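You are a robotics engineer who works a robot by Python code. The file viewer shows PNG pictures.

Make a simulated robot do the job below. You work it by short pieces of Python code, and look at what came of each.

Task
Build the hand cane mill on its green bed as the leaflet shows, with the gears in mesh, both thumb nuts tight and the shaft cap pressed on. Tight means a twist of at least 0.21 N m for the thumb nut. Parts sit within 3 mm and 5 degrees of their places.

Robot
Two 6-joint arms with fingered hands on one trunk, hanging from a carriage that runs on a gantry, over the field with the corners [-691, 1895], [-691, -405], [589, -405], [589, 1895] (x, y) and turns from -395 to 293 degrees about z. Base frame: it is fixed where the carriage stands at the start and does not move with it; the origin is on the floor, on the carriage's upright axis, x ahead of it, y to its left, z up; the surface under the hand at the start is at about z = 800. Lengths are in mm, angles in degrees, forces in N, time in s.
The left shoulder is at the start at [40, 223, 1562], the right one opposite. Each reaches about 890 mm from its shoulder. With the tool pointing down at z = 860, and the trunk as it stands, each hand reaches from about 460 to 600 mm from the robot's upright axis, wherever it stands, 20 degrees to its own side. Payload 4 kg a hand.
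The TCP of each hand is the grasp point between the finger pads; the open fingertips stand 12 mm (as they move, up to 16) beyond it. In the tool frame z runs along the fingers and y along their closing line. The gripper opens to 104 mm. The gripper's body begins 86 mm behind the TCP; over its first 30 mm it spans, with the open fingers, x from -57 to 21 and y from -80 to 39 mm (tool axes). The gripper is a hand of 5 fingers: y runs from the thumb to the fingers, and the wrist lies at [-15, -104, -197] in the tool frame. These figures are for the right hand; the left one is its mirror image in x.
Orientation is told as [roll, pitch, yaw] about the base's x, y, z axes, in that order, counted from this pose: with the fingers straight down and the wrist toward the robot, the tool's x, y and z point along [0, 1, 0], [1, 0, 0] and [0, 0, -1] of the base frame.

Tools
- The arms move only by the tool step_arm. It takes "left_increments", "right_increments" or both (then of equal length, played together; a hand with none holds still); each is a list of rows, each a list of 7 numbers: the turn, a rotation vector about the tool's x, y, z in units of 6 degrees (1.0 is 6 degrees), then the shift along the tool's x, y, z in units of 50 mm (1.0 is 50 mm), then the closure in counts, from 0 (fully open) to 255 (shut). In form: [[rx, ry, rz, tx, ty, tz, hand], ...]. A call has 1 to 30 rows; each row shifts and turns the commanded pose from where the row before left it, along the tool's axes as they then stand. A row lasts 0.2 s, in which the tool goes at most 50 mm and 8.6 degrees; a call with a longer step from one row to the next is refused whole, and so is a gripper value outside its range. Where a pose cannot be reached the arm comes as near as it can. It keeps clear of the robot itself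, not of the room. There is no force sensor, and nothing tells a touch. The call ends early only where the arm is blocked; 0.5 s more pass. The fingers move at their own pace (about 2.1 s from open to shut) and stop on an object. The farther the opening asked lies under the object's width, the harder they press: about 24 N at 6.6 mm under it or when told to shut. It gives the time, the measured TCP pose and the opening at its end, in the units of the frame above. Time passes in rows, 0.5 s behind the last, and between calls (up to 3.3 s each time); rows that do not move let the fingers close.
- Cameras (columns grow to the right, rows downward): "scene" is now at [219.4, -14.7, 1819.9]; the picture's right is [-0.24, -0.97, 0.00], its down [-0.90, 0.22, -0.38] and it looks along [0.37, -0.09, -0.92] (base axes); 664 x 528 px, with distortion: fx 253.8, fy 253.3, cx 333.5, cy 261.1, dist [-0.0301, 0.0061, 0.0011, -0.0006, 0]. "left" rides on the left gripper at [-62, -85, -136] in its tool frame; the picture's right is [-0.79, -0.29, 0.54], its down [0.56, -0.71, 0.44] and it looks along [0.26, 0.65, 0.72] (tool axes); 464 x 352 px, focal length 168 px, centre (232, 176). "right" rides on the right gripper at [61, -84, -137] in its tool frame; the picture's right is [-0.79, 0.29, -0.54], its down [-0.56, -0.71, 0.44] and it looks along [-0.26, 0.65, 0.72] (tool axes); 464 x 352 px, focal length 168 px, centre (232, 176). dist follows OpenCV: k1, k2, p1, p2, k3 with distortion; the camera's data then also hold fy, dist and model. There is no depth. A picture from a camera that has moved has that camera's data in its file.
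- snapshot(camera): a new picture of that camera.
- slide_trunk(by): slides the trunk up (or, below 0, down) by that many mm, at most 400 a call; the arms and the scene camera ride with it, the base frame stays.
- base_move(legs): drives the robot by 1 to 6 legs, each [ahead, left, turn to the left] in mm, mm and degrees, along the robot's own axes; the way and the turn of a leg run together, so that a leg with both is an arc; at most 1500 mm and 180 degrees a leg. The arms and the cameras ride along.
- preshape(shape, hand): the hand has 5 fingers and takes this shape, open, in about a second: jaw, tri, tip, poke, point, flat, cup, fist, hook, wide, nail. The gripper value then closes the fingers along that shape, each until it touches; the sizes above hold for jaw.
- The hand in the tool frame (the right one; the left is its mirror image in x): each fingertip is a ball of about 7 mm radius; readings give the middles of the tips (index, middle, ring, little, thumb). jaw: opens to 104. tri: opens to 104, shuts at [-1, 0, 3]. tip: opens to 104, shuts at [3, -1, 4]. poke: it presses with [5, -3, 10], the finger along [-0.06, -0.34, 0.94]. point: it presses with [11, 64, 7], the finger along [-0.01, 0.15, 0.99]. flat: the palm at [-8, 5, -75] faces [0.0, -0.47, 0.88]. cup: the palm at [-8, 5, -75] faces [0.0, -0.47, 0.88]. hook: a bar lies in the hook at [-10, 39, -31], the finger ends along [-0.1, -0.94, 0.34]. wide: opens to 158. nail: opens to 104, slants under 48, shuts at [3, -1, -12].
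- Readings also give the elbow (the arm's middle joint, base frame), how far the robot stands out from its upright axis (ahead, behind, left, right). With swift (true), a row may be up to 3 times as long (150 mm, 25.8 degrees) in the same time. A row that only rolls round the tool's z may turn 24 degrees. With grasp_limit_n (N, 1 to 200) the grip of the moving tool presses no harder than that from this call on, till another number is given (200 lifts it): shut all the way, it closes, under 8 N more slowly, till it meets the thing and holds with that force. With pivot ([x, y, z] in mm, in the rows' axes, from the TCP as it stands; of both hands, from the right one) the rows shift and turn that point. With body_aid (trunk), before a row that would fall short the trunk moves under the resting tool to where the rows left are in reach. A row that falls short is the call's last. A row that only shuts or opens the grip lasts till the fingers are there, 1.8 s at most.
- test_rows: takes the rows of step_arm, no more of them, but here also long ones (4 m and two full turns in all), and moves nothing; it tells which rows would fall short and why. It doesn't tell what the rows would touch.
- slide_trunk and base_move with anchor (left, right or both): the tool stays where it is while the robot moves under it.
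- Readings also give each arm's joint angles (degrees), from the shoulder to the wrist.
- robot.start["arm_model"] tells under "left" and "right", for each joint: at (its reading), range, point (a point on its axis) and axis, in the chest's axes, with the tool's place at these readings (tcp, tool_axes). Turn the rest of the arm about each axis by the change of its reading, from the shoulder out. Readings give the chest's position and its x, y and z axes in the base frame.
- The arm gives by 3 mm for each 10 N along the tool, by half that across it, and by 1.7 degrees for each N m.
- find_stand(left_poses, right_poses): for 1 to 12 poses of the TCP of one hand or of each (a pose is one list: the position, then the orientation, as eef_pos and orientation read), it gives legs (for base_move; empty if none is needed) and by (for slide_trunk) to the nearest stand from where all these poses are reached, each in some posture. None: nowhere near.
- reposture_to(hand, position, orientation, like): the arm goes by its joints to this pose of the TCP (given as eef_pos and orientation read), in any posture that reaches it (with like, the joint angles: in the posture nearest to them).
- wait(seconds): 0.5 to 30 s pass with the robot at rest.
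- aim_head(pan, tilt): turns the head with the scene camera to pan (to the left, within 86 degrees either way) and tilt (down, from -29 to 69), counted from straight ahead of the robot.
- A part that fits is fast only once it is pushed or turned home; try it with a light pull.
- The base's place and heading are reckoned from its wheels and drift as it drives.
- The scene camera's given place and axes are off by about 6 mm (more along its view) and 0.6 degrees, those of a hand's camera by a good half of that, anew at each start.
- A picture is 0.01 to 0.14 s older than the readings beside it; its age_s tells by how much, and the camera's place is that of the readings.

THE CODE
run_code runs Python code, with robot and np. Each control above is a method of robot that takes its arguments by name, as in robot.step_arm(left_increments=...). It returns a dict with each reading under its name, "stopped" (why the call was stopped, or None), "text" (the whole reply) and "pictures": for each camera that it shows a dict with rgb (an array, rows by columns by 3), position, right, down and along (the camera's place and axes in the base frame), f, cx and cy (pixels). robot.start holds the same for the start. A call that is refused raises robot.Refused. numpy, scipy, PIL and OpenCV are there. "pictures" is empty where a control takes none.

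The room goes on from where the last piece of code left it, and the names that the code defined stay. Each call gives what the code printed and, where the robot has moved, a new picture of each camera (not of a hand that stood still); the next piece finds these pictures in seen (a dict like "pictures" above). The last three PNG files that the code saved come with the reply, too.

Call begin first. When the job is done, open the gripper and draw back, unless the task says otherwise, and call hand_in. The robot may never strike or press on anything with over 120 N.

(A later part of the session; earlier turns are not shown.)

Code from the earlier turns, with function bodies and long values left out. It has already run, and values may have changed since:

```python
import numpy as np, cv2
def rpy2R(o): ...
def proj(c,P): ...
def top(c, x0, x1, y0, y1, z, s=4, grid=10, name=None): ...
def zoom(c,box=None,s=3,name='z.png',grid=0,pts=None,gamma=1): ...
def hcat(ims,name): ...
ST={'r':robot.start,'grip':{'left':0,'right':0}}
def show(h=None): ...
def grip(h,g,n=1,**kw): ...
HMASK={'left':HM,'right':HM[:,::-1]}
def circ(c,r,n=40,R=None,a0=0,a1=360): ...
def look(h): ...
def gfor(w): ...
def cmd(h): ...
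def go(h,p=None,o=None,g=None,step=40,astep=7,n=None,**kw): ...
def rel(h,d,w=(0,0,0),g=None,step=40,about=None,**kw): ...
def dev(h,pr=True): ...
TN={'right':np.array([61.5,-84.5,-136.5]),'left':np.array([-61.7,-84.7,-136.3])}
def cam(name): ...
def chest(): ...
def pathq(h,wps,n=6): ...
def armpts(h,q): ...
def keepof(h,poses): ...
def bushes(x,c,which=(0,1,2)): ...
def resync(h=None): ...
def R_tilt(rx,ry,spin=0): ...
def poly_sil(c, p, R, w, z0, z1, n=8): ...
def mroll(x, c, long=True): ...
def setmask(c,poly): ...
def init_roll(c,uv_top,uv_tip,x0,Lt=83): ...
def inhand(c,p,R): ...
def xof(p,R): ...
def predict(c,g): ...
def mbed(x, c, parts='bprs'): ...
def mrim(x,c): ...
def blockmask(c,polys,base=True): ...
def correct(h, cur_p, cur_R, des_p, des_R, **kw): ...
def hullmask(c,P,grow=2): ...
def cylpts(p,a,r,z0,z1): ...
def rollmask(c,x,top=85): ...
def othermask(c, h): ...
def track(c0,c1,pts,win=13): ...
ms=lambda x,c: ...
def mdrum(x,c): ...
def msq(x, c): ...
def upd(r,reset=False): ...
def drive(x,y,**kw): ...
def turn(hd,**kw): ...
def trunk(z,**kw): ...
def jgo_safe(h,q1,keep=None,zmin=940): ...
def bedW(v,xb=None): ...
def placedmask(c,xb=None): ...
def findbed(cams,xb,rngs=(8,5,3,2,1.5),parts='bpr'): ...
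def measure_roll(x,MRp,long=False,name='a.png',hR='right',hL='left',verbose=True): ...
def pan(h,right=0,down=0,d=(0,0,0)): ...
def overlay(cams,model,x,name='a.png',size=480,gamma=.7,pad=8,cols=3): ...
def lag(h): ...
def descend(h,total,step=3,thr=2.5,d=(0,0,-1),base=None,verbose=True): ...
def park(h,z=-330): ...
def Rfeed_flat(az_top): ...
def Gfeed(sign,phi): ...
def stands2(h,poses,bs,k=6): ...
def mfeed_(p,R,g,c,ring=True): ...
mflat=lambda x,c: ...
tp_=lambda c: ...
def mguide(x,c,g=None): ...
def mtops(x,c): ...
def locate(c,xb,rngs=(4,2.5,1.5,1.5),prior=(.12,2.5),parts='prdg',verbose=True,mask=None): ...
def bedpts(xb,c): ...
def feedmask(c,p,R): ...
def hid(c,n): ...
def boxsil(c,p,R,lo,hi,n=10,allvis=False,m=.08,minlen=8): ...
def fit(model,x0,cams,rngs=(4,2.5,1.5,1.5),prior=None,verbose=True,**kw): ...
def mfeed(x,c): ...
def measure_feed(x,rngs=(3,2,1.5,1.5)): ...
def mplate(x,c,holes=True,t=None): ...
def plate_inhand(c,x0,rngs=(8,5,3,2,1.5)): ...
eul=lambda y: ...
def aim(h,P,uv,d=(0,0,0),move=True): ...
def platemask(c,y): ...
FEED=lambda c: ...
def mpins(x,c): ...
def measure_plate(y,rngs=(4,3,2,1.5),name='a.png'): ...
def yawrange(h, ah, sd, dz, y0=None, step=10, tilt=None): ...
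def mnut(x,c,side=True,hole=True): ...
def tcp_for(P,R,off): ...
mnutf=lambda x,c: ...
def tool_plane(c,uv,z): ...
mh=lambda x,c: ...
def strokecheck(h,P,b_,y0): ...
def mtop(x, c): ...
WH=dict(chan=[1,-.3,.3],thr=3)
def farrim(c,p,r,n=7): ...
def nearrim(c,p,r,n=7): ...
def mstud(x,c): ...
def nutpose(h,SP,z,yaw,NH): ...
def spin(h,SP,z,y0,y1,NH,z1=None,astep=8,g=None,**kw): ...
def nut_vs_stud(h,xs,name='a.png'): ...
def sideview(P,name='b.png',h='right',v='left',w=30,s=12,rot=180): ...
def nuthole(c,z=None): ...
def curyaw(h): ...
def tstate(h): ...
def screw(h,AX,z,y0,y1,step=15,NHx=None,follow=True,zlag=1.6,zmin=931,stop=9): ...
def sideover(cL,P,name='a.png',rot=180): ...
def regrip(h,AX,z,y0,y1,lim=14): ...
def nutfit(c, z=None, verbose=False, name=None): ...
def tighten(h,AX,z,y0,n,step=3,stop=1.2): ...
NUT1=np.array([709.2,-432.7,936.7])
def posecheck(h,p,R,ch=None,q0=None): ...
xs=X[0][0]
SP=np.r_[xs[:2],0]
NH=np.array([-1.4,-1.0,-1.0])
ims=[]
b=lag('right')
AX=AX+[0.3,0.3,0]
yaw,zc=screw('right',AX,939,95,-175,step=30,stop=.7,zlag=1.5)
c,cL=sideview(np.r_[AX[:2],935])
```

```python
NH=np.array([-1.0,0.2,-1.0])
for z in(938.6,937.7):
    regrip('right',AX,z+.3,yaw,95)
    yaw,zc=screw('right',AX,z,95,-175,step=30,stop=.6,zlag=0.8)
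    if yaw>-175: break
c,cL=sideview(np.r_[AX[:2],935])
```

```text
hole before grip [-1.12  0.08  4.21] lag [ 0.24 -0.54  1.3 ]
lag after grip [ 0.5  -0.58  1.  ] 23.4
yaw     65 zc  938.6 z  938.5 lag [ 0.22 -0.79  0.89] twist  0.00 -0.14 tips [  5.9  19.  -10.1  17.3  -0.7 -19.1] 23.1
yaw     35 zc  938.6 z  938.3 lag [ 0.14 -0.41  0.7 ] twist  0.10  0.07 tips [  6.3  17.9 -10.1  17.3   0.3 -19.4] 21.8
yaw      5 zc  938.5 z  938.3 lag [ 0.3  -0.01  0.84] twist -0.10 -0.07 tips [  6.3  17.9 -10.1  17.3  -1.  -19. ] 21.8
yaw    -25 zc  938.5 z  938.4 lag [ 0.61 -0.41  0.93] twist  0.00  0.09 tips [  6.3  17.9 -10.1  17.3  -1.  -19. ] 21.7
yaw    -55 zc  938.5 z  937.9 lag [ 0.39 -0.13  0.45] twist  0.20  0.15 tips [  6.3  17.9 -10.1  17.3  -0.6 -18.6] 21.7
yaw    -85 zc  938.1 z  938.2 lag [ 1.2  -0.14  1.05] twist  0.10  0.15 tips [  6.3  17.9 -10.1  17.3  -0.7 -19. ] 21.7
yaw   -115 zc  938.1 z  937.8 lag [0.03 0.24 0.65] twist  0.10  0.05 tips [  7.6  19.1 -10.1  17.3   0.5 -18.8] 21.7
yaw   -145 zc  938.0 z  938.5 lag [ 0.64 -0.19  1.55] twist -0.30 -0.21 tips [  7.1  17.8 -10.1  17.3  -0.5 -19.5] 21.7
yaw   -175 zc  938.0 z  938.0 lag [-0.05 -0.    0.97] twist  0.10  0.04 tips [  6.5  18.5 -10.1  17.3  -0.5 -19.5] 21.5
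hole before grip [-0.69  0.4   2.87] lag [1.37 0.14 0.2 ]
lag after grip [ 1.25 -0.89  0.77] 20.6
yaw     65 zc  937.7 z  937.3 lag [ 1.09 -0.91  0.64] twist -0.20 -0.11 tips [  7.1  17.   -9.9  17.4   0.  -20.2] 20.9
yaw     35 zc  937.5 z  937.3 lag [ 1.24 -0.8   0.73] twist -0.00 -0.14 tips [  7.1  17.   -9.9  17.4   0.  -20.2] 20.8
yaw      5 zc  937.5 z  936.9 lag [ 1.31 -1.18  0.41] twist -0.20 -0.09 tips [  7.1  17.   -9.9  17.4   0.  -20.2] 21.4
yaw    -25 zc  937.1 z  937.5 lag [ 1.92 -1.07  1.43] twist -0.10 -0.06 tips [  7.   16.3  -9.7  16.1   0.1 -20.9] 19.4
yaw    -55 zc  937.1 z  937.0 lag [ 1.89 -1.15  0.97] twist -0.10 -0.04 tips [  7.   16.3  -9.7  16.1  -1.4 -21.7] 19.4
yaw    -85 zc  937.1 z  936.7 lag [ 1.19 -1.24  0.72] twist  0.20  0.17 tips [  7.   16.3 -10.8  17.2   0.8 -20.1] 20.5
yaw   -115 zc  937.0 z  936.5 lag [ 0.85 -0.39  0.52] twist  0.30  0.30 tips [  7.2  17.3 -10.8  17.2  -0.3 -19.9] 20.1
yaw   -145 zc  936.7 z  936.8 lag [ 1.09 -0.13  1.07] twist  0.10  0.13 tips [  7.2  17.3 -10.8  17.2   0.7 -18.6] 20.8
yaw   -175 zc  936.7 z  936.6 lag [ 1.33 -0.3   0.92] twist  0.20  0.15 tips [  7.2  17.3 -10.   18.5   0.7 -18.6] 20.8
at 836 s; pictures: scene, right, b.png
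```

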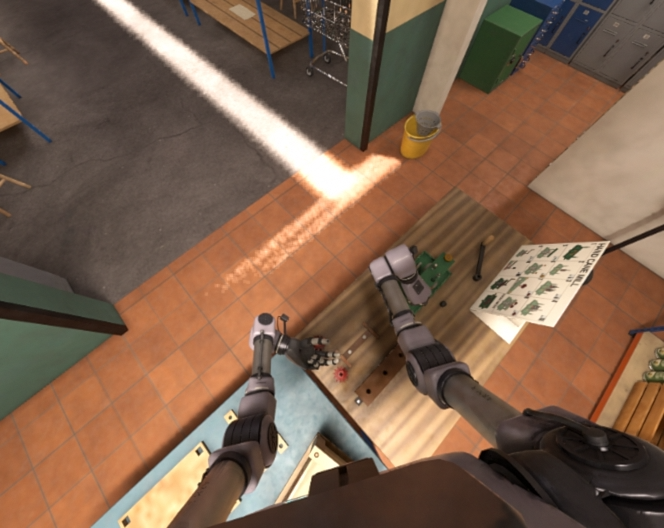

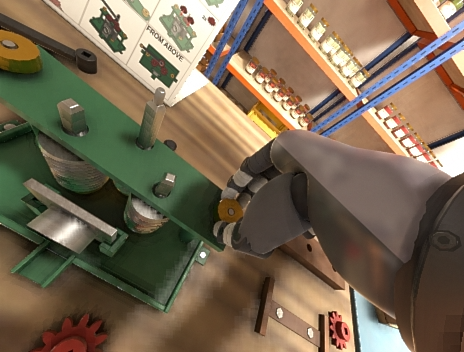

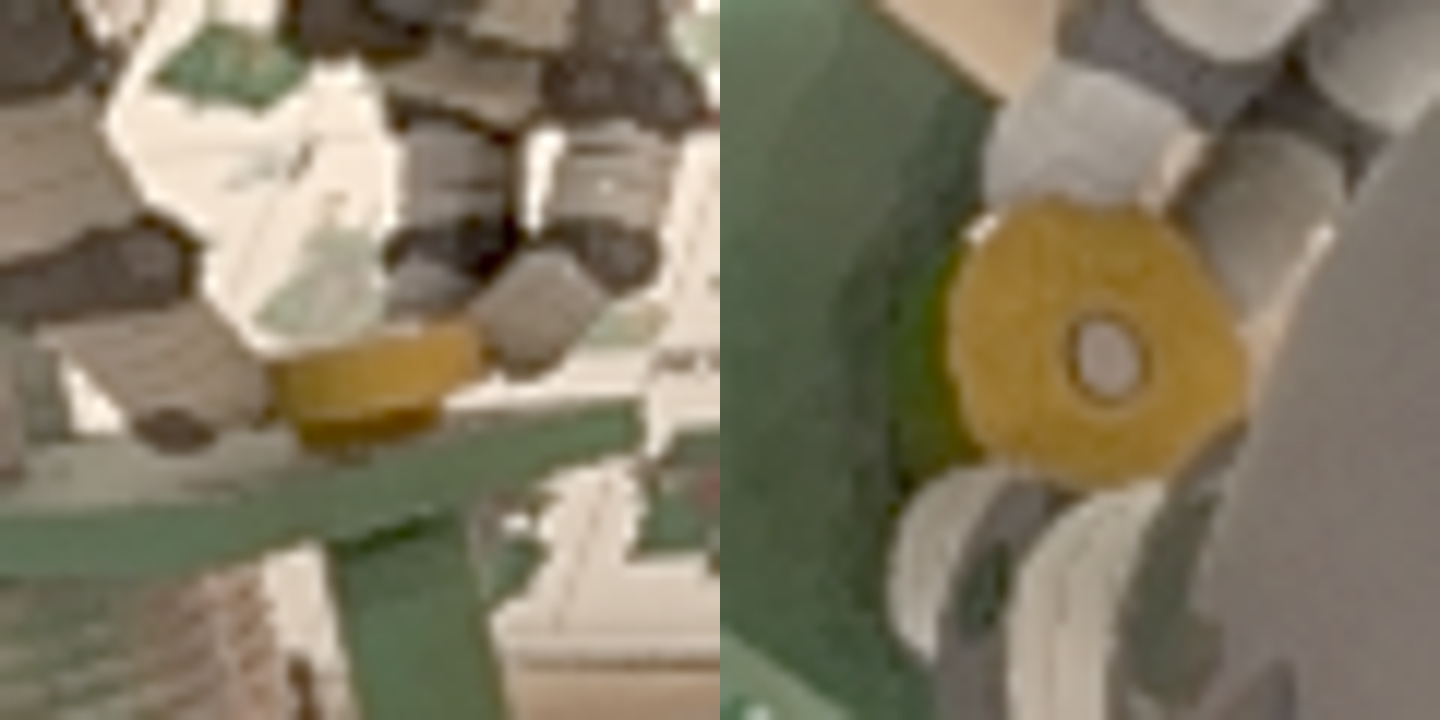

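```python
for z in(936.8,936.3):
    regrip('right',AX,z+.3,yaw,95)
    yaw,zc=screw('right',AX,z,95,-175,step=15,stop=.5,zlag=0.3)
    if yaw>-175: break
c,cL=sideview(np.r_[AX[:2],935])
```

```text
hole before grip [0.53 1.82 3.5 ] lag [ 1.88 -0.98  0.87]
lag after grip [ 2.1  -1.28  0.53] 22.4
yaw     80 zc  936.8 z  936.6 lag [ 1.84 -1.27  0.78] twist -0.00  0.04 tips [  7.5  19.2 -10.9  17.4  -0.7 -18.2] 21.9
yaw     65 zc  936.8 z  936.8 lag [ 1.97 -1.76  0.96] twist -0.20 -0.06 tips [  7.5  19.2  -9.8  15.4  -0.1 -18.8] 21.1
yaw     50 zc  936.8 z  936.4 lag [ 1.21 -2.13  0.6 ] twist -0.10 -0.12 tips [  7.5  19.2  -9.8  15.4  -0.2 -17.7] 21.0
yaw     35 zc  936.8 z  936.4 lag [ 1.24 -2.2   0.59] twist  0.00  0.08 tips [  7.5  19.2 -10.6  17.1  -1.2 -19.1] 21.0
yaw     20 zc  936.8 z  936.4 lag [ 1.25 -2.28  0.7 ] twist  0.00  0.09 tips [  7.5  19.2 -10.3  15.2   0.2 -18.7] 21.4
yaw      5 zc  936.8 z  936.1 lag [ 0.41 -2.3   0.28] twist  0.10 -0.02 tips [  7.5  19.2 -10.3  15.2   0.2 -18.7] 21.3
yaw    -10 zc  936.8 z  935.6 lag [ 0.13 -2.57 -0.05] twist  0.10  0.17 tips [  7.5  19.2 -10.3  15.2   0.2 -18.7] 21.3
yaw    -25 zc  936.4 z  935.7 lag [-0.23 -1.76  0.33] twist  0.00  0.09 tips [  7.1  17.8 -10.3  15.2   0.2 -18.7] 21.3
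yaw    -40 zc  936.4 z  936.4 lag [-0.21 -0.91  0.95] twist  0.00 -0.03 tips [  7.1  17.8 -10.3  15.2  -1.2 -18.9] 21.0
yaw    -55 zc  936.4 z  936.4 lag [-1.31 -0.91  0.94] twist -0.00  0.02 tips [  6.9  19.5 -10.3  15.2  -1.2 -18.9] 21.0
yaw    -70 zc  936.4 z  935.6 lag [-1.8  -0.61  0.16] twist -0.10 -0.11 tips [  6.9  19.5 -10.3  15.2  -1.2 -18.9] 21.0
yaw    -85 zc  936.3 z  935.9 lag [-1.62 -0.47  0.62] twist -0.00 -0.04 tips [  6.9  19.5 -10.3  15.2  -0.1 -18.5] 21.0
yaw   -100 zc  936.3 z  935.8 lag [-1.43  0.27  0.47] twist -0.10 -0.11 tips [  6.7  19.3 -10.3  15.2  -0.1 -18.5] 21.0
yaw   -115 zc  936.3 z  936.0 lag [-0.39  0.5   0.78] twist -0.20 -0.25 tips [  6.7  19.3  -9.7  17.2  -1.7 -19.6] 20.9
yaw   -130 zc  936.3 z  935.9 lag [-0.82  1.22  0.6 ] twist -0.10 -0.09 tips [  6.7  19.3  -9.7  17.2   0.4 -18. ] 21.0
yaw   -145 zc  936.3 z  935.9 lag [-0.4   1.12  0.58] twist -0.20 -0.17 tips [  6.7  19.3  -9.7  17.2   0.4 -18. ] 20.9
yaw   -160 zc  936.3 z  935.8 lag [0.27 1.26 0.55] twist -0.10 -0.09 tips [  6.7  19.3  -9.7  17.2   0.4 -18. ] 20.9
yaw   -175 zc  936.3 z  935.5 lag [0.74 1.4  0.21] twist -0.20 -0.22 tips [  6.4  19.9  -9.7  17.2   0.4 -18. ] 21.0
hole before grip [1.17 0.9  3.64] lag [ 2.05 -0.48  1.41]
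lag after grip [ 2.86 -1.37  1.36] 24.3
yaw     80 zc  936.3 z  936.7 lag [ 2.23 -1.57  1.35] twist -0.30 -0.24 tips [  6.3  19.9  -9.9  16.2  -0.6 -19.1] 23.1
yaw     65 zc  936.3 z  936.9 lag [ 2.22 -1.79  1.64] twist  0.30  0.30 tips [  6.3  19.9  -9.9  16.2  -0.6 -19.1] 22.7
yaw     50 zc  936.3 z  936.2 lag [ 1.85 -2.29  0.89] twist  0.10 -0.10 tips [  7.   18.8 -10.1  16.6  -0.6 -19.1] 22.9
yaw     35 zc  936.3 z  936.5 lag [ 1.75 -2.67  1.13] twist -0.10 -0.14 tips [  7.   18.8 -10.3  14.5  -0.6 -19.1] 21.9
yaw     20 zc  936.3 z  936.6 lag [ 1.86 -3.26  1.23] twist  0.40  0.39 tips [  6.4  18.2 -10.3  14.5  -0.6 -19.1] 21.9
yaw      5 zc  936.3 z  936.6 lag [ 1.54 -3.64  1.26] twist  0.40  0.37 tips [  6.4  18.2 -10.6  14.1  -0.6 -19.1] 21.2
yaw    -10 zc  936.3 z  936.3 lag [ 0.69 -3.4   0.98] twist  0.40  0.42 tips [  6.4  18.2 -10.6  14.1  -1.7 -19.9] 20.8
yaw    -25 zc  936.3 z  936.2 lag [-0.38 -2.78  0.89] twist  0.30  0.27 tips [  6.4  18.2  -9.3  14.3  -1.8 -19.5] 20.9
yaw    -40 zc  936.3 z  936.4 lag [ 0.26 -0.51  1.14] twist  0.20  0.31 tips [  6.4  18.2  -9.4  15.8   3.9 -18.6] 21.6
yaw    -55 zc  936.3 z  935.9 lag [1.84 0.   0.58] twist  0.00 -0.10 tips [  6.8  17.8  -9.9  16.8   3.2 -19.2] 22.6
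yaw    -70 zc  936.3 z  935.6 lag [2.97 0.54 0.31] twist  0.10  0.09 tips [  7.3  17.  -10.3  18.   -0.6 -19.4] 23.0
yaw    -85 zc  936.3 z  935.9 lag [ 2.05 -0.1   0.6 ] twist  0.30  0.38 tips [  6.4  17.2  -9.3  19.   -2.1 -19. ] 23.3
yaw   -100 zc  936.3 z  935.8 lag [ 3.79 -1.29  0.52] twist  0.20  0.30 tips [  7.2  16.1  -9.3  19.    1.9 -18. ] 23.4
yaw   -115 zc  936.3 z  935.7 lag [ 3.42 -1.1   0.37] twist  0.20  0.18 tips [  6.6  17.4  -9.6  19.7  -1.4 -18.1] 22.6
yaw   -130 zc  936.3 z  936.1 lag [ 3.42 -2.78  0.8 ] twist  0.40  0.39 tips [  6.7  15.5  -9.6  19.7   2.  -16.9] 22.6
yaw   -145 zc  936.3 z  936.4 lag [ 3.03 -2.26  1.15] twist  0.10  0.04 tips [  7.1  16.3 -10.3  19.8  -0.8 -18.1] 21.9
yaw   -160 zc  936.3 z  936.2 lag [ 2.25 -2.18  0.96] twist  0.30  0.19 tips [  6.7  18.3  -9.8  19.7   2.8 -16.7] 21.9
yaw   -175 zc  936.3 z  936.7 lag [ 2.01 -2.31  1.36] twist  0.10  0.12 tips [  6.7  18.3  -9.8  19.7   0.1 -16.5] 21.6
at 898 s; pictures: scene, b.png
```

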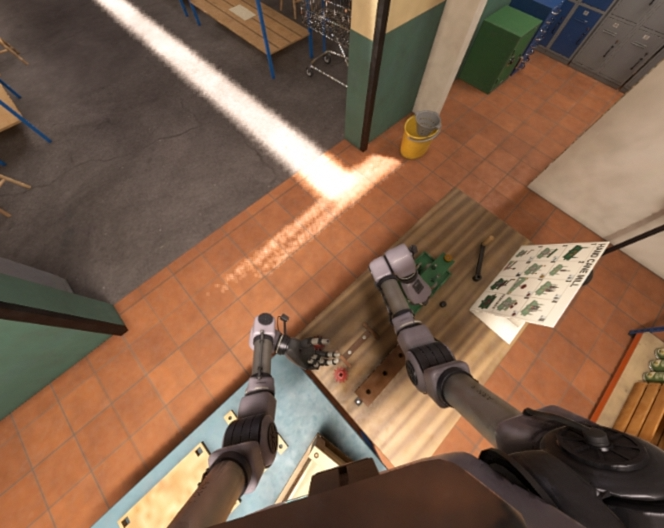

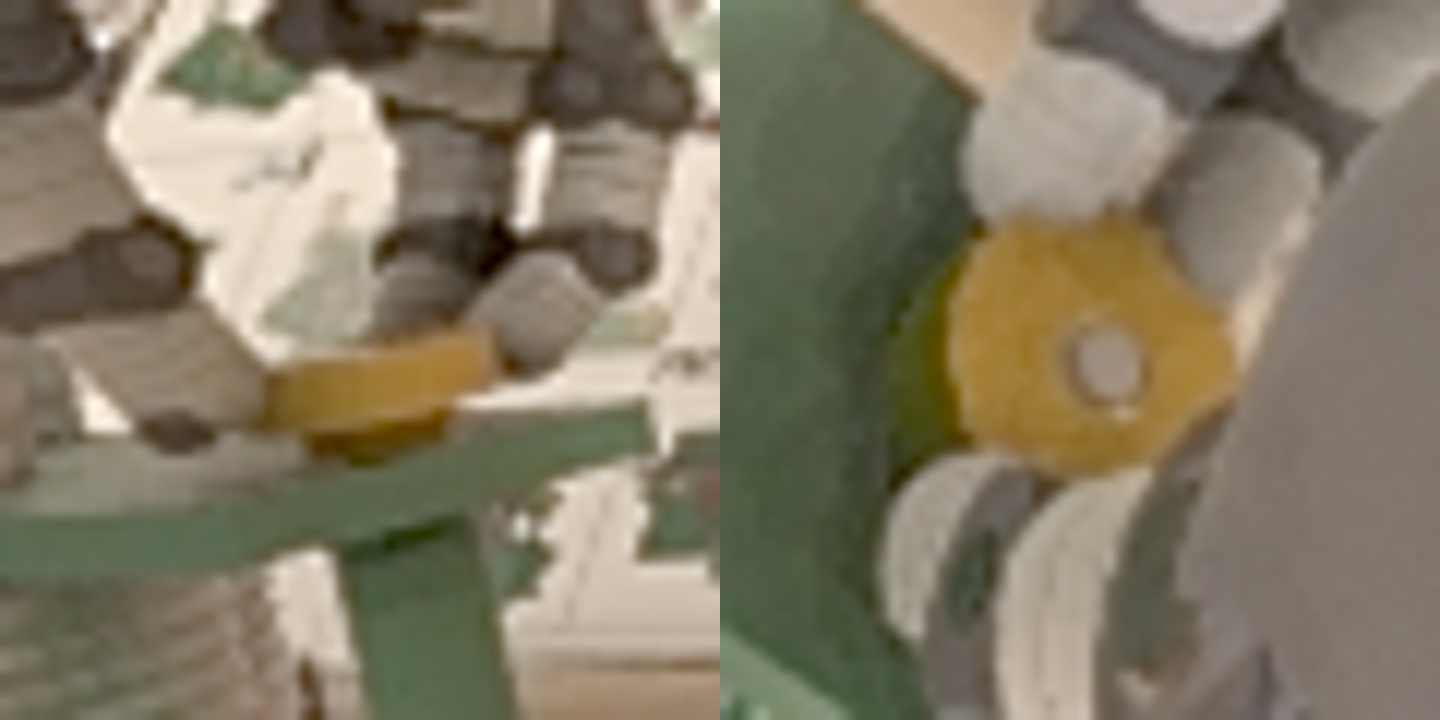

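```python
grip('right',gfor(44)); 
for y1 in(-170,-90,0,88):
    spin('right',AX,937,yaw,y1,NH); yaw=y1; c=look('right'); x,ih=nutfit(c,936.8); print(y1,x,ih,lag('right'),nutfit(c)[0][2])
nutfit(c,936.8,name='a.png')
```

```text
-170 [ 709.06 -216.6   936.81] [-2.79  2.64  0.35] [ 2.15 -0.78  0.52] 939.5253319264292
-90 [ 708.69 -217.24  936.81] [-3.72 -0.81 -0.73] [ 2.76 -1.28  0.21] 937.0274908315413
0 [ 708.16 -217.34  936.77] [ 0.06 -3.    0.32] [ 3.49 -1.43  0.82] 936.5162222763807
88 [ 709.7  -215.78  936.83] [2.21 0.77 1.2 ] [ 3.36 -0.48  1.11] 937.0637015764524
at 910 s; pictures: scene, right, a.png
```

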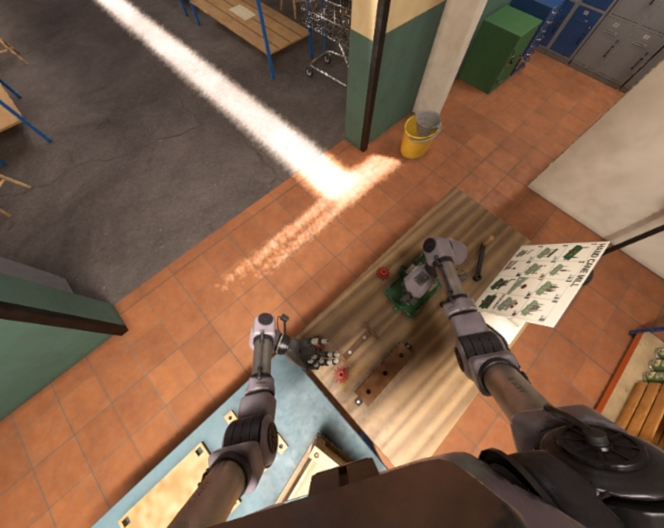

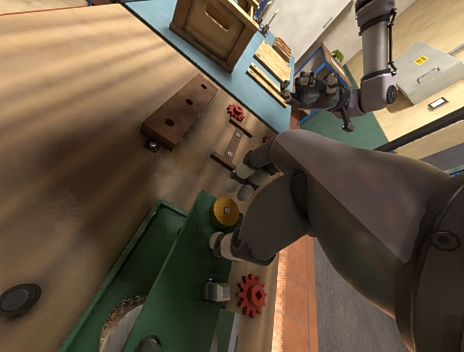

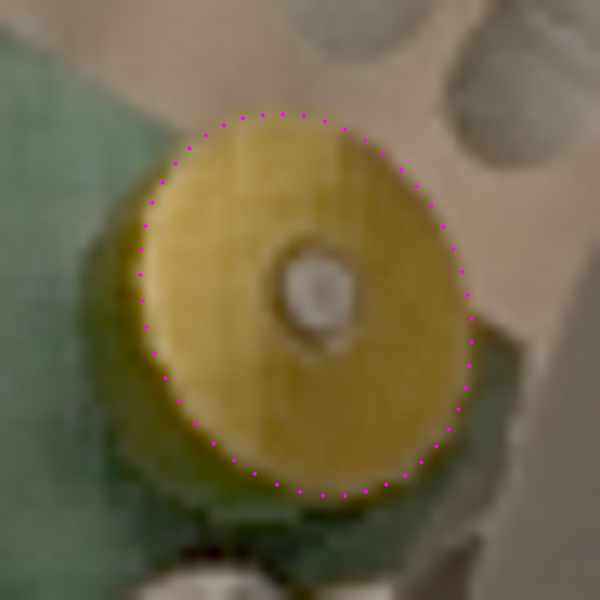

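```python
NUT2=np.array([708.9,-216.7,936.8]); AX=np.array([706.0,-215.7,0]); NH=np.array([-0.9,0.6,-1.0])
spin('right',AX,936.2,yaw,80,NH); yaw=80; c=look('right'); print(nutfit(c,936.8)); base=tstate('right'); print(base['lag'],base['tw'],base['twf'])
grip('right',gfor(34)); grip('right',255,grasp_limit_n=200); s=tstate('right'); print(s['lag']-base['lag'],s['tw'],s['twf'])
yaw,o=tighten('right',AX,936.2,yaw,9,stop=0.95); s0=tstate('right')
grip('right',gfor(44)); look('right'); s1=tstate('right'); print('held',s0['tw'],s0['twf'],'released',s1['tw'],s1['twf'])
```

```text
(array([ 709.02, -216.1 ,  936.75]), array([-0.8 ,  0.55,  0.08]))
[ 3.18 -0.89  1.06] -1.1892710578170242e-15 0.0420019238933547
[-0.29 -0.12 -0.46] -0.09999999999998681 -0.04524724575836257
yaw     77 lag(tool) [ 0.67 -0.29  0.69] twist  0.00 -0.10 tips [  7.5  16.6 -10.   18.4  -1.3 -17.3] 20.6
yaw     74 lag(tool) [ 0.97 -0.62  0.56] twist  0.10  0.03 tips [  7.5  16.6 -10.   18.4  -1.3 -17.3] 20.5
yaw     71 lag(tool) [0.3  0.04 0.43] twist -0.20 -0.08 tips [  7.5  16.6 -10.   18.4  -2.  -17.9] 20.2
yaw     68 lag(tool) [ 0.15 -0.25  0.36] twist  0.70  0.55 tips [  7.5  16.6 -10.   18.4  -2.  -17.9] 20.1
yaw     65 lag(tool) [ 1.47 -0.52  0.44] twist  0.60  0.43 tips [  7.5  16.6 -10.   18.4  -2.  -17.9] 20.1
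yaw     62 lag(tool) [ 1.35 -0.41  0.43] twist  0.50  0.42 tips [  7.5  16.6 -10.   18.4  -0.8 -17.9] 20.0
yaw     59 lag(tool) [ 1.43 -0.41  0.62] twist  0.50  0.56 tips [  7.5  16.6 -10.   18.4  -0.8 -17.9] 20.4
yaw     56 lag(tool) [ 1.51 -0.09  0.54] twist  0.70  0.68 tips [  7.5  16.6 -10.   18.4  -0.8 -17.9] 20.4
yaw     53 lag(tool) [0.66 0.13 0.36] twist  0.80  0.78 tips [  7.5  16.6 -10.   18.4   0.2 -17.6] 20.5
held 0.8001735175277622 0.7809188301416873 released 0.09973310248282866 0.04394173812208784
at 920 s; pictures: scene, right
```

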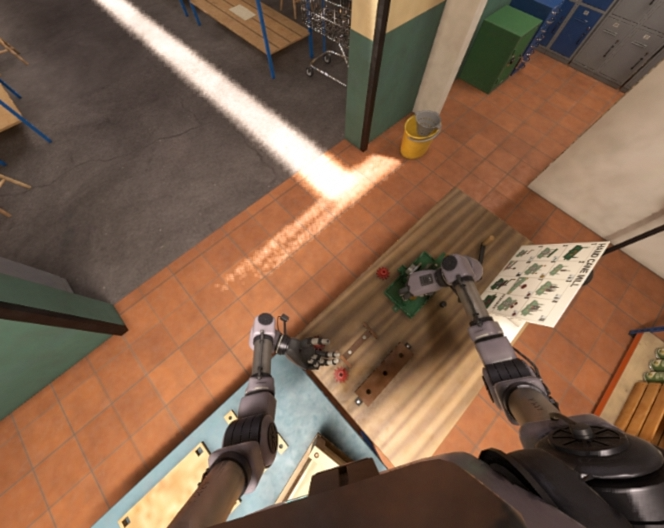

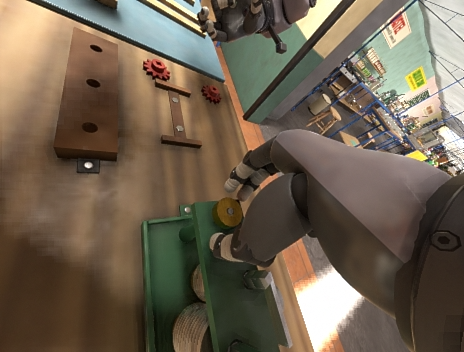

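```python
spin('right',AX,936.2,yaw,40,NH); yaw=40; c=look('right'); print(nutfit(c,936.8)); base=tstate('right')
grip('right',gfor(34)); grip('right',255,grasp_limit_n=200); s=tstate('right'); print(s['lag']-base['lag'],s['tw'],s['twf'])
yaw,o=tighten('right',AX,936.2,yaw,8,stop=0.9); s0=tstate('right')
grip('right',gfor(44)); look('right'); s1=tstate('right'); print('held',s0['tw'],s0['twf'],'released',s1['tw'],s1['twf'])
rel('right',[0,0,90],step=20); c,cL=sideview(np.r_[AX[:2],930]); resync('right')
```

```text
(array([ 709.83, -218.15,  936.88]), array([-0.96,  0.86, -0.62]))
[ 0.02  0.06 -0.08] -0.09999997461521658 0.039487549911084316
yaw     37 lag(tool) [ 0.07 -0.16  0.01] twist  0.20  0.09 tips [  6.9  17.3  -9.5  17.8  -0.7 -18.8] 18.3
yaw     34 lag(tool) [ 1.15 -0.35  0.44] twist  0.20  0.29 tips [  7.   16.6  -9.5  17.8  -0.7 -18.8] 17.6
yaw     31 lag(tool) [ 1.22 -0.2   0.26] twist  0.10  0.11 tips [  7.   16.6 -10.   18.6  -2.3 -19.1] 17.6
yaw     28 lag(tool) [ 1.17 -0.02  0.53] twist  0.30  0.32 tips [  7.   16.6 -10.   18.6  -2.3 -19.1] 17.6
yaw     25 lag(tool) [ 2.29 -0.46  0.75] twist  0.10  0.07 tips [  7.   16.6 -10.   18.6  -2.3 -19.1] 17.5
yaw     22 lag(tool) [1.98 0.08 0.18] twist  0.50  0.51 tips [  7.4  15.2 -10.   18.6  -0.9 -18.8] 17.6
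yaw     19 lag(tool) [ 2.25 -1.01  0.54] twist  0.40  0.44 tips [  7.4  15.2 -10.   18.6  -2.  -19.1] 17.6
yaw     16 lag(tool) [ 2.42 -1.04  0.41] twist  0.50  0.61 tips [  7.4  15.2 -10.   18.6  -2.  -19.1] 17.5
held 0.5007831135352789 0.6126349562138945 released 1.2270955875718748e-05 -0.0018044602270510161
at 933 s; pictures: scene, right, b.png
```

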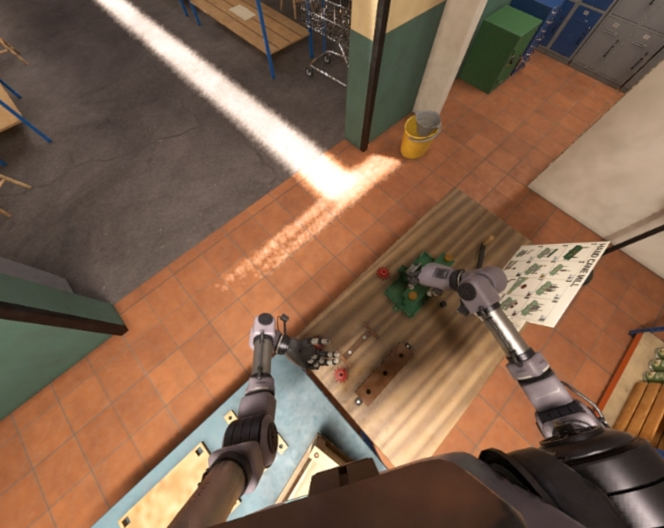

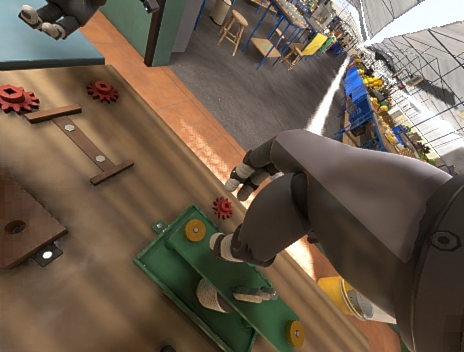

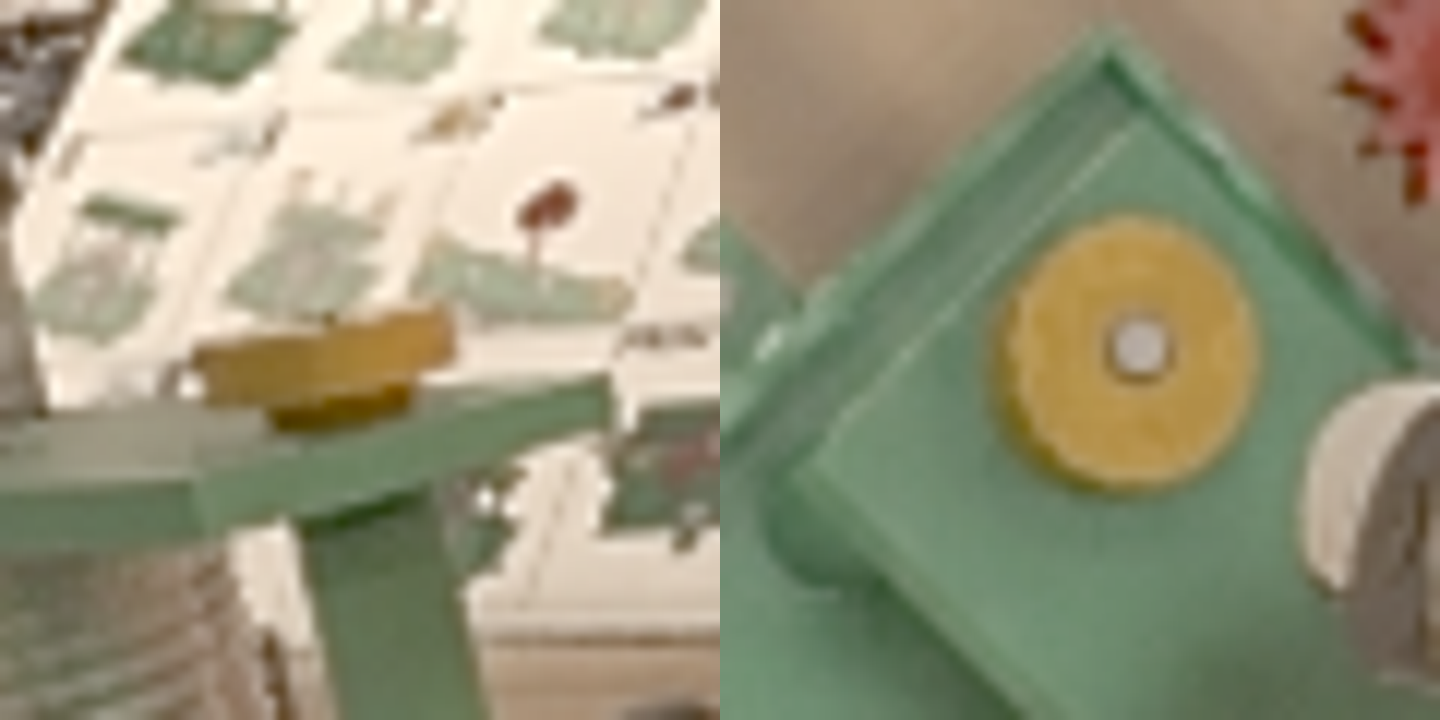

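```python
go('right',[708,-217,1040],[0,0,40]); c_,_=chest(); drive(c_[0],c_[1]-215)
SP=NUT1*[1,1,0]; go('right',*nutpose('right',SP,975,60,NH),step=20); c=look('right'); x,ih=nutfit(c,936.8); print(x,ih,lag('right'))
AX=np.r_[(x-(c['tcp'][0]-c['cmd'][0])*.5-lag('right')*.5)[:2],0]; SP=x*[1,1,0]; yaw=60
go('right',*nutpose('right',AX,948,60,NH),step=10); c=look('right'); x,ih=nutfit(c,936.8); print(x,ih,lag('right'))
AX=AX+cmd('right')[1]@np.r_[(ih-NH)[:2],0]; z=948-(ih[2]+0.3)
go('right',*nutpose('right',AX,z,60,NH),step=6); c=look('right'); x,ih=nutfit(c,936.8,name='a.png'); print(x,ih,lag('right'),z)
```

```text
[ 708.85 -433.18  936.79] [-0.79 -0.28 36.96] [ 0.74  1.4  -0.43]
[ 709.04 -433.13  936.79] [-1.28  0.54 10.  ] [ 1.08  2.51 -0.18]
[ 708.91 -432.98  936.82] [-0.78  1.25 -0.13] [ 0.44  2.22 -0.4 ] 937.6985999196485
at 941 s; pictures: scene, right, left, a.png
```

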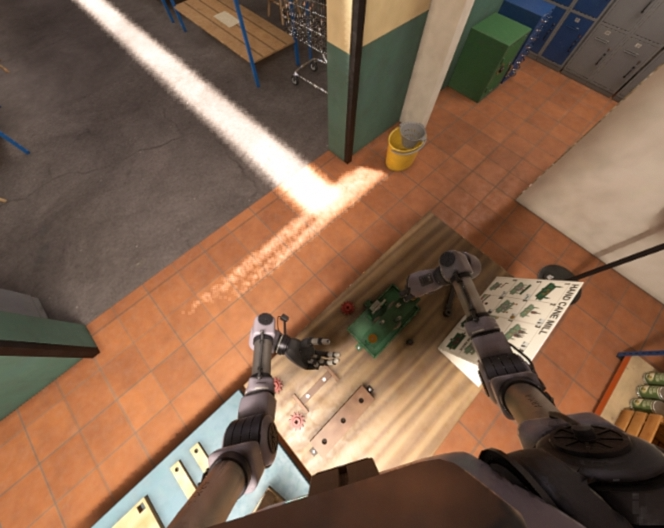

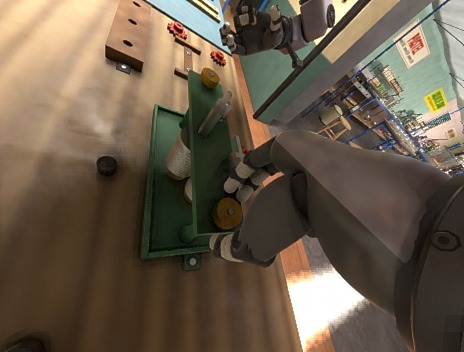

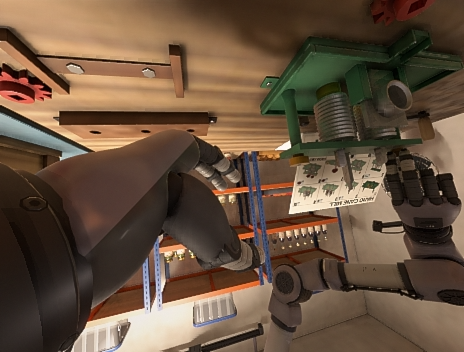

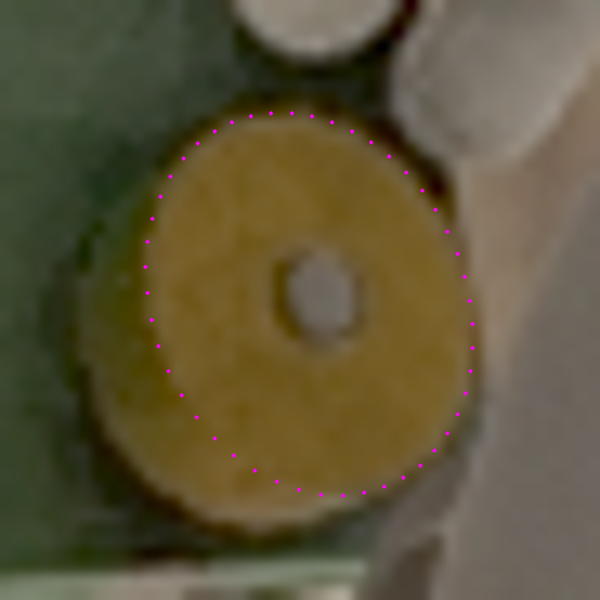

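```python
base=tstate('right'); print(base['tw'],base['twf'])
grip('right',gfor(34)); grip('right',255,grasp_limit_n=200); s=tstate('right'); print(s['lag']-base['lag'],s['tw'],s['twf'])
yaw,o=tighten('right',AX,z,yaw,8,stop=0.75); s0=tstate('right')
grip('right',gfor(44)); look('right'); s1=tstate('right'); print('held',s0['tw'],s0['twf'],'released',s1['tw'],s1['twf'])
rel('right',[0,0,100],step=20); resync('right')
```

```text
0.10034886277244989 0.162097099202753
[-0.34  0.16 -0.36] 0.30017415215331433 0.12138058592921812
yaw     57 lag(tool) [ 0.1  -0.05 -0.38] twist  0.30  0.30 tips [  7.4  18.1 -10.   17.8  -1.  -18.5] 20.3
yaw     54 lag(tool) [ 0.65 -0.01  0.48] twist  0.60  0.57 tips [  7.4  18.1 -10.   17.8  -2.1 -17.9] 20.1
yaw     51 lag(tool) [0.21 0.42 0.14] twist  0.30  0.25 tips [  7.4  18.1 -10.   17.8  -3.8 -18. ] 19.7
yaw     48 lag(tool) [-0.4  -0.19  0.02] twist  0.30  0.45 tips [  7.4  18.1 -10.   17.8  -1.7 -17.9] 19.7
yaw     45 lag(tool) [-0.06 -0.76  0.19] twist  0.40  0.39 tips [  7.4  18.1 -10.   17.8  -3.  -17.8] 19.5
yaw     42 lag(tool) [-0.88  0.33 -0.44] twist  0.50  0.45 tips [  7.4  18.1 -10.   17.8  -2.8 -18.8] 19.6
yaw     39 lag(tool) [-0.85  0.49 -0.39] twist  0.90  0.84 tips [  7.4  18.1 -10.   17.8  -1.7 -19.6] 19.2
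held 0.8998243247507255 0.8350766138128669 released 0.0999998984608347 0.13409178138833527
at 951 s; pictures: scene, right
```

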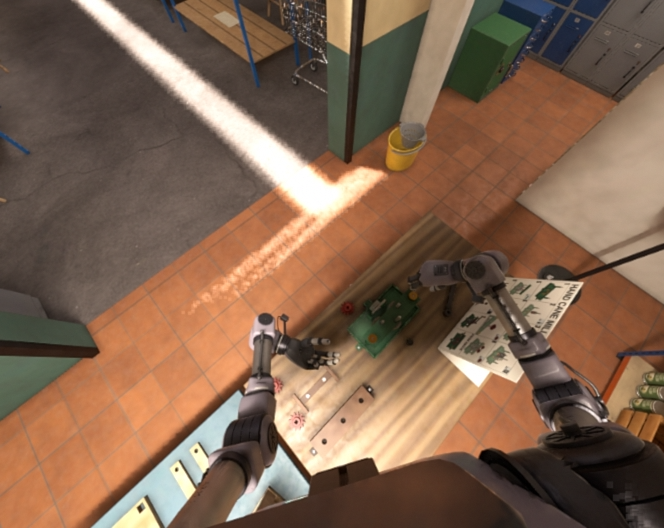

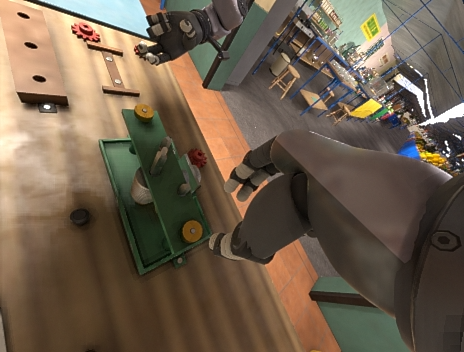

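```python
rel('right',[0,0,70],[0,0,-30]); 
pathq('left',[(cmd('left')[0]+[30,0,70],cmd('left')[1])],2)
p,R=cmd('left'); q=np.array(ST['r']['left_joint angles']); q1=q+[10,0,0,6,0,4,0]; print(armpts('left',q1)[0]); jgo_safe('left',q1,None,zmin=880)
drive(562,165); trunk(1490); show(); print(armpts('left',np.array(ST['r']['left_joint angles']))[2][:,2].min())
```

```text
[   3   -6   69   65 -113   92] 0.0 | [   1   -5   79   69 -115  100] 6.3 | 
[ 889.42 -156.33 1051.66]
min hand z, arm z, leaf(hand,arm), other, boxes [889.13 990.27 374.51 593.79 999.   210.14  38.35 191.52 527.16]
left [885.9, -47.6, 985.3] [152.4, 69.1, -165.7] w 70.7 tri q [16.9, -6.6, 0.0, 61.3, 61.3, -104.7, 82.4] elb [798.5, 238.8, 1172.8]
right [705.3, -324.7, 1042.7] [-0.3, 0.0, 9.2] w 42.6 tri q [-22.7, 48.8, 0.0, 123.4, 54.3, -55.0, -17.9] elb [304.4, -243.9, 1270.8]
base [560.8, 167.6, -29.8] chest [560.4, 163.7, 1489.0] t 956.9
892.9993207035125
at 957 s; pictures: scene, right, left
```

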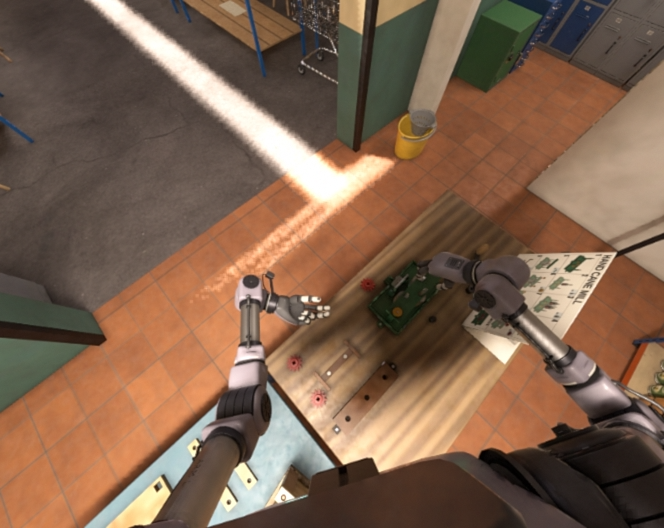

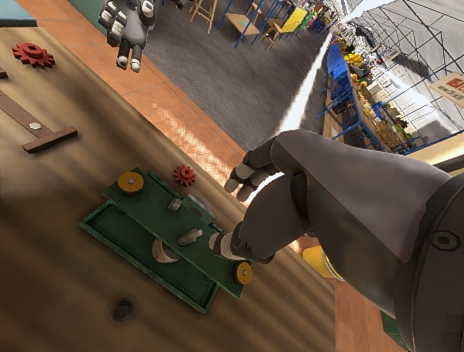

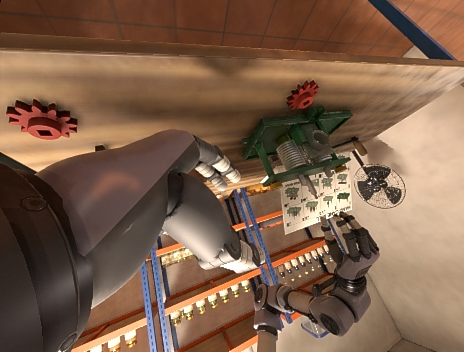

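```python
def campose(h,C,yaw,tilt=(0,0)):
    R=rpy2R([tilt[0],tilt[1],yaw]); return np.array(C,float)-R@TN[h],R
SV=[]
go('right',[790,-385,1040],[0,0,0])
for C in([694,-325,1110],[724,-283,1095],[724,-367,1095]):
    go('right',*campose('right',C,0)); SV.append(look('right'))
ims=[]
for c,P in zip(SV,([694,-325,975],[724,-283,945],[724,-367,945])):
    ims.append(top(c,P[0]-20,P[0]+20,P[1]-20,P[1]+20,P[2],s=13,grid=10))
hcat(ims,'a.png')
```

```text
at 963 s; pictures: scene, right, a.png
```

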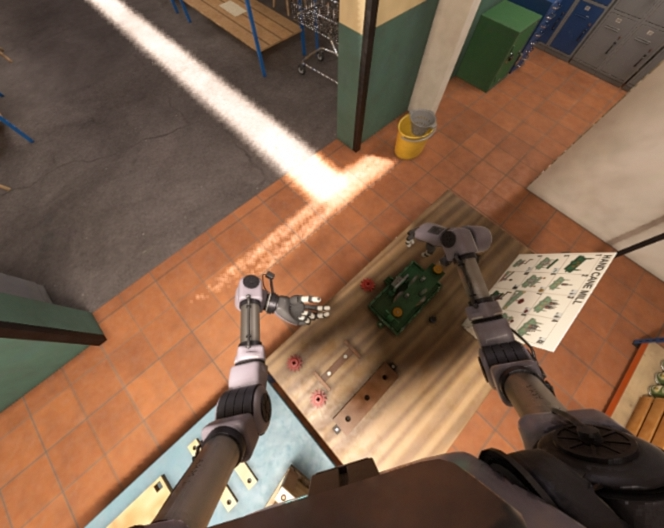

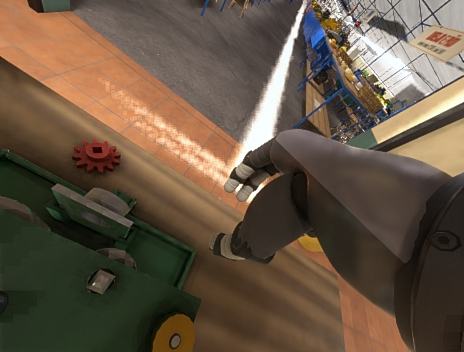

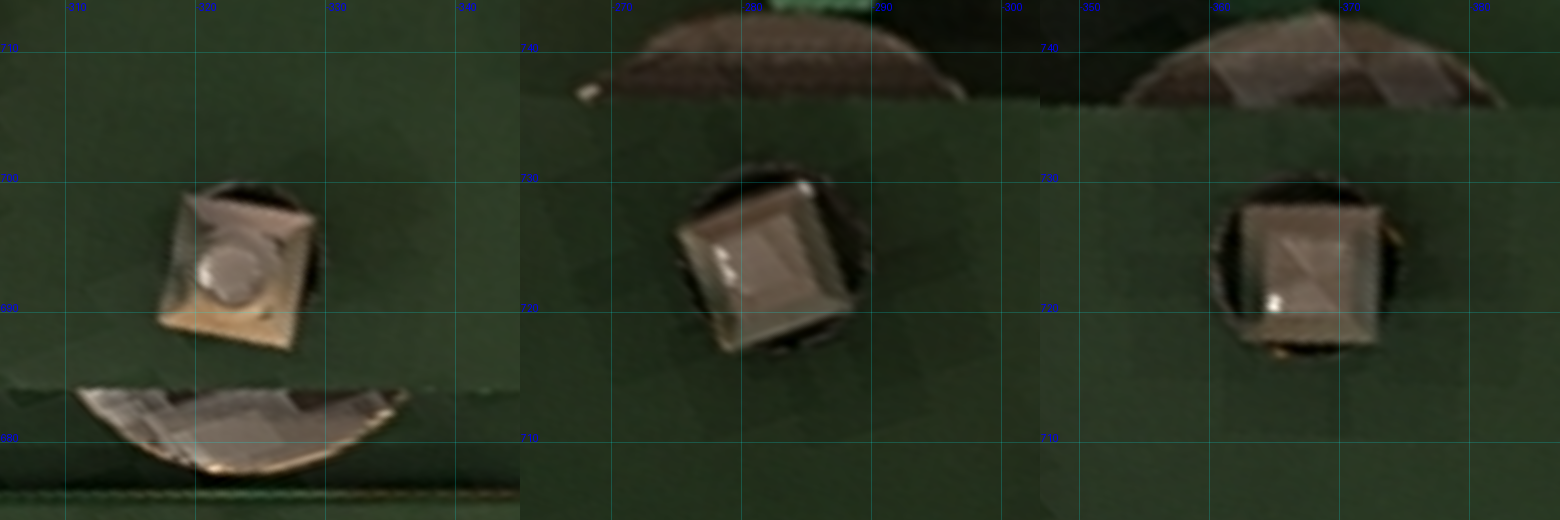

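```python
NOM=np.zeros((352,464),np.uint8)
for c in SV: c['mask']=HMASK['right']
SQ={}
for k,c,P,a in zip('MLR',SV,([693,-323.2,972],[723.4,-282,943],[723,-368,943]),(-11,21,-1)):
    SQ[k]=fit(msq,np.r_[P,a,5.25],[c],rngs=(2,1.5,1.2),prior=[3,3,.1,8,.5],**WH)
overlay(SV,lambda x,c:msq(SQ['MLR'[[id(q) for q in SV].index(id(c))]],c),None,'b.png',size=400,gamma=.6)
go('right',[830,-380,1010],[0,0,0]); go('right',[900,-300,960],[0,0,-10]); GV=[look('right')]
go('right',[915,-305,880],[0,0,-10]); GV.append(look('right'))
go('right',[860,-255,870],[0,0,0]); GV.append(look('right'))
ims=[top(c,810,890,-290,-210,811,s=7,grid=10) for c in GV]; hcat(ims,'a.png')
```

```text
fit [ 693.15 -323.15  972.    -10.08    5.26] sd [0.05 0.06 0.1  0.92 0.04] n [16] med 0.09
fit [ 723.44 -281.86  943.     20.13    5.33] sd [0.06 0.06 0.1  1.06 0.04] n [16] med 0.05
fit [ 722.91 -367.75  943.     -1.16    5.34] sd [0.05 0.07 0.1  1.05 0.04] n [16] med 0.09
at 968 s; pictures: scene, right, b.png, a.png
```

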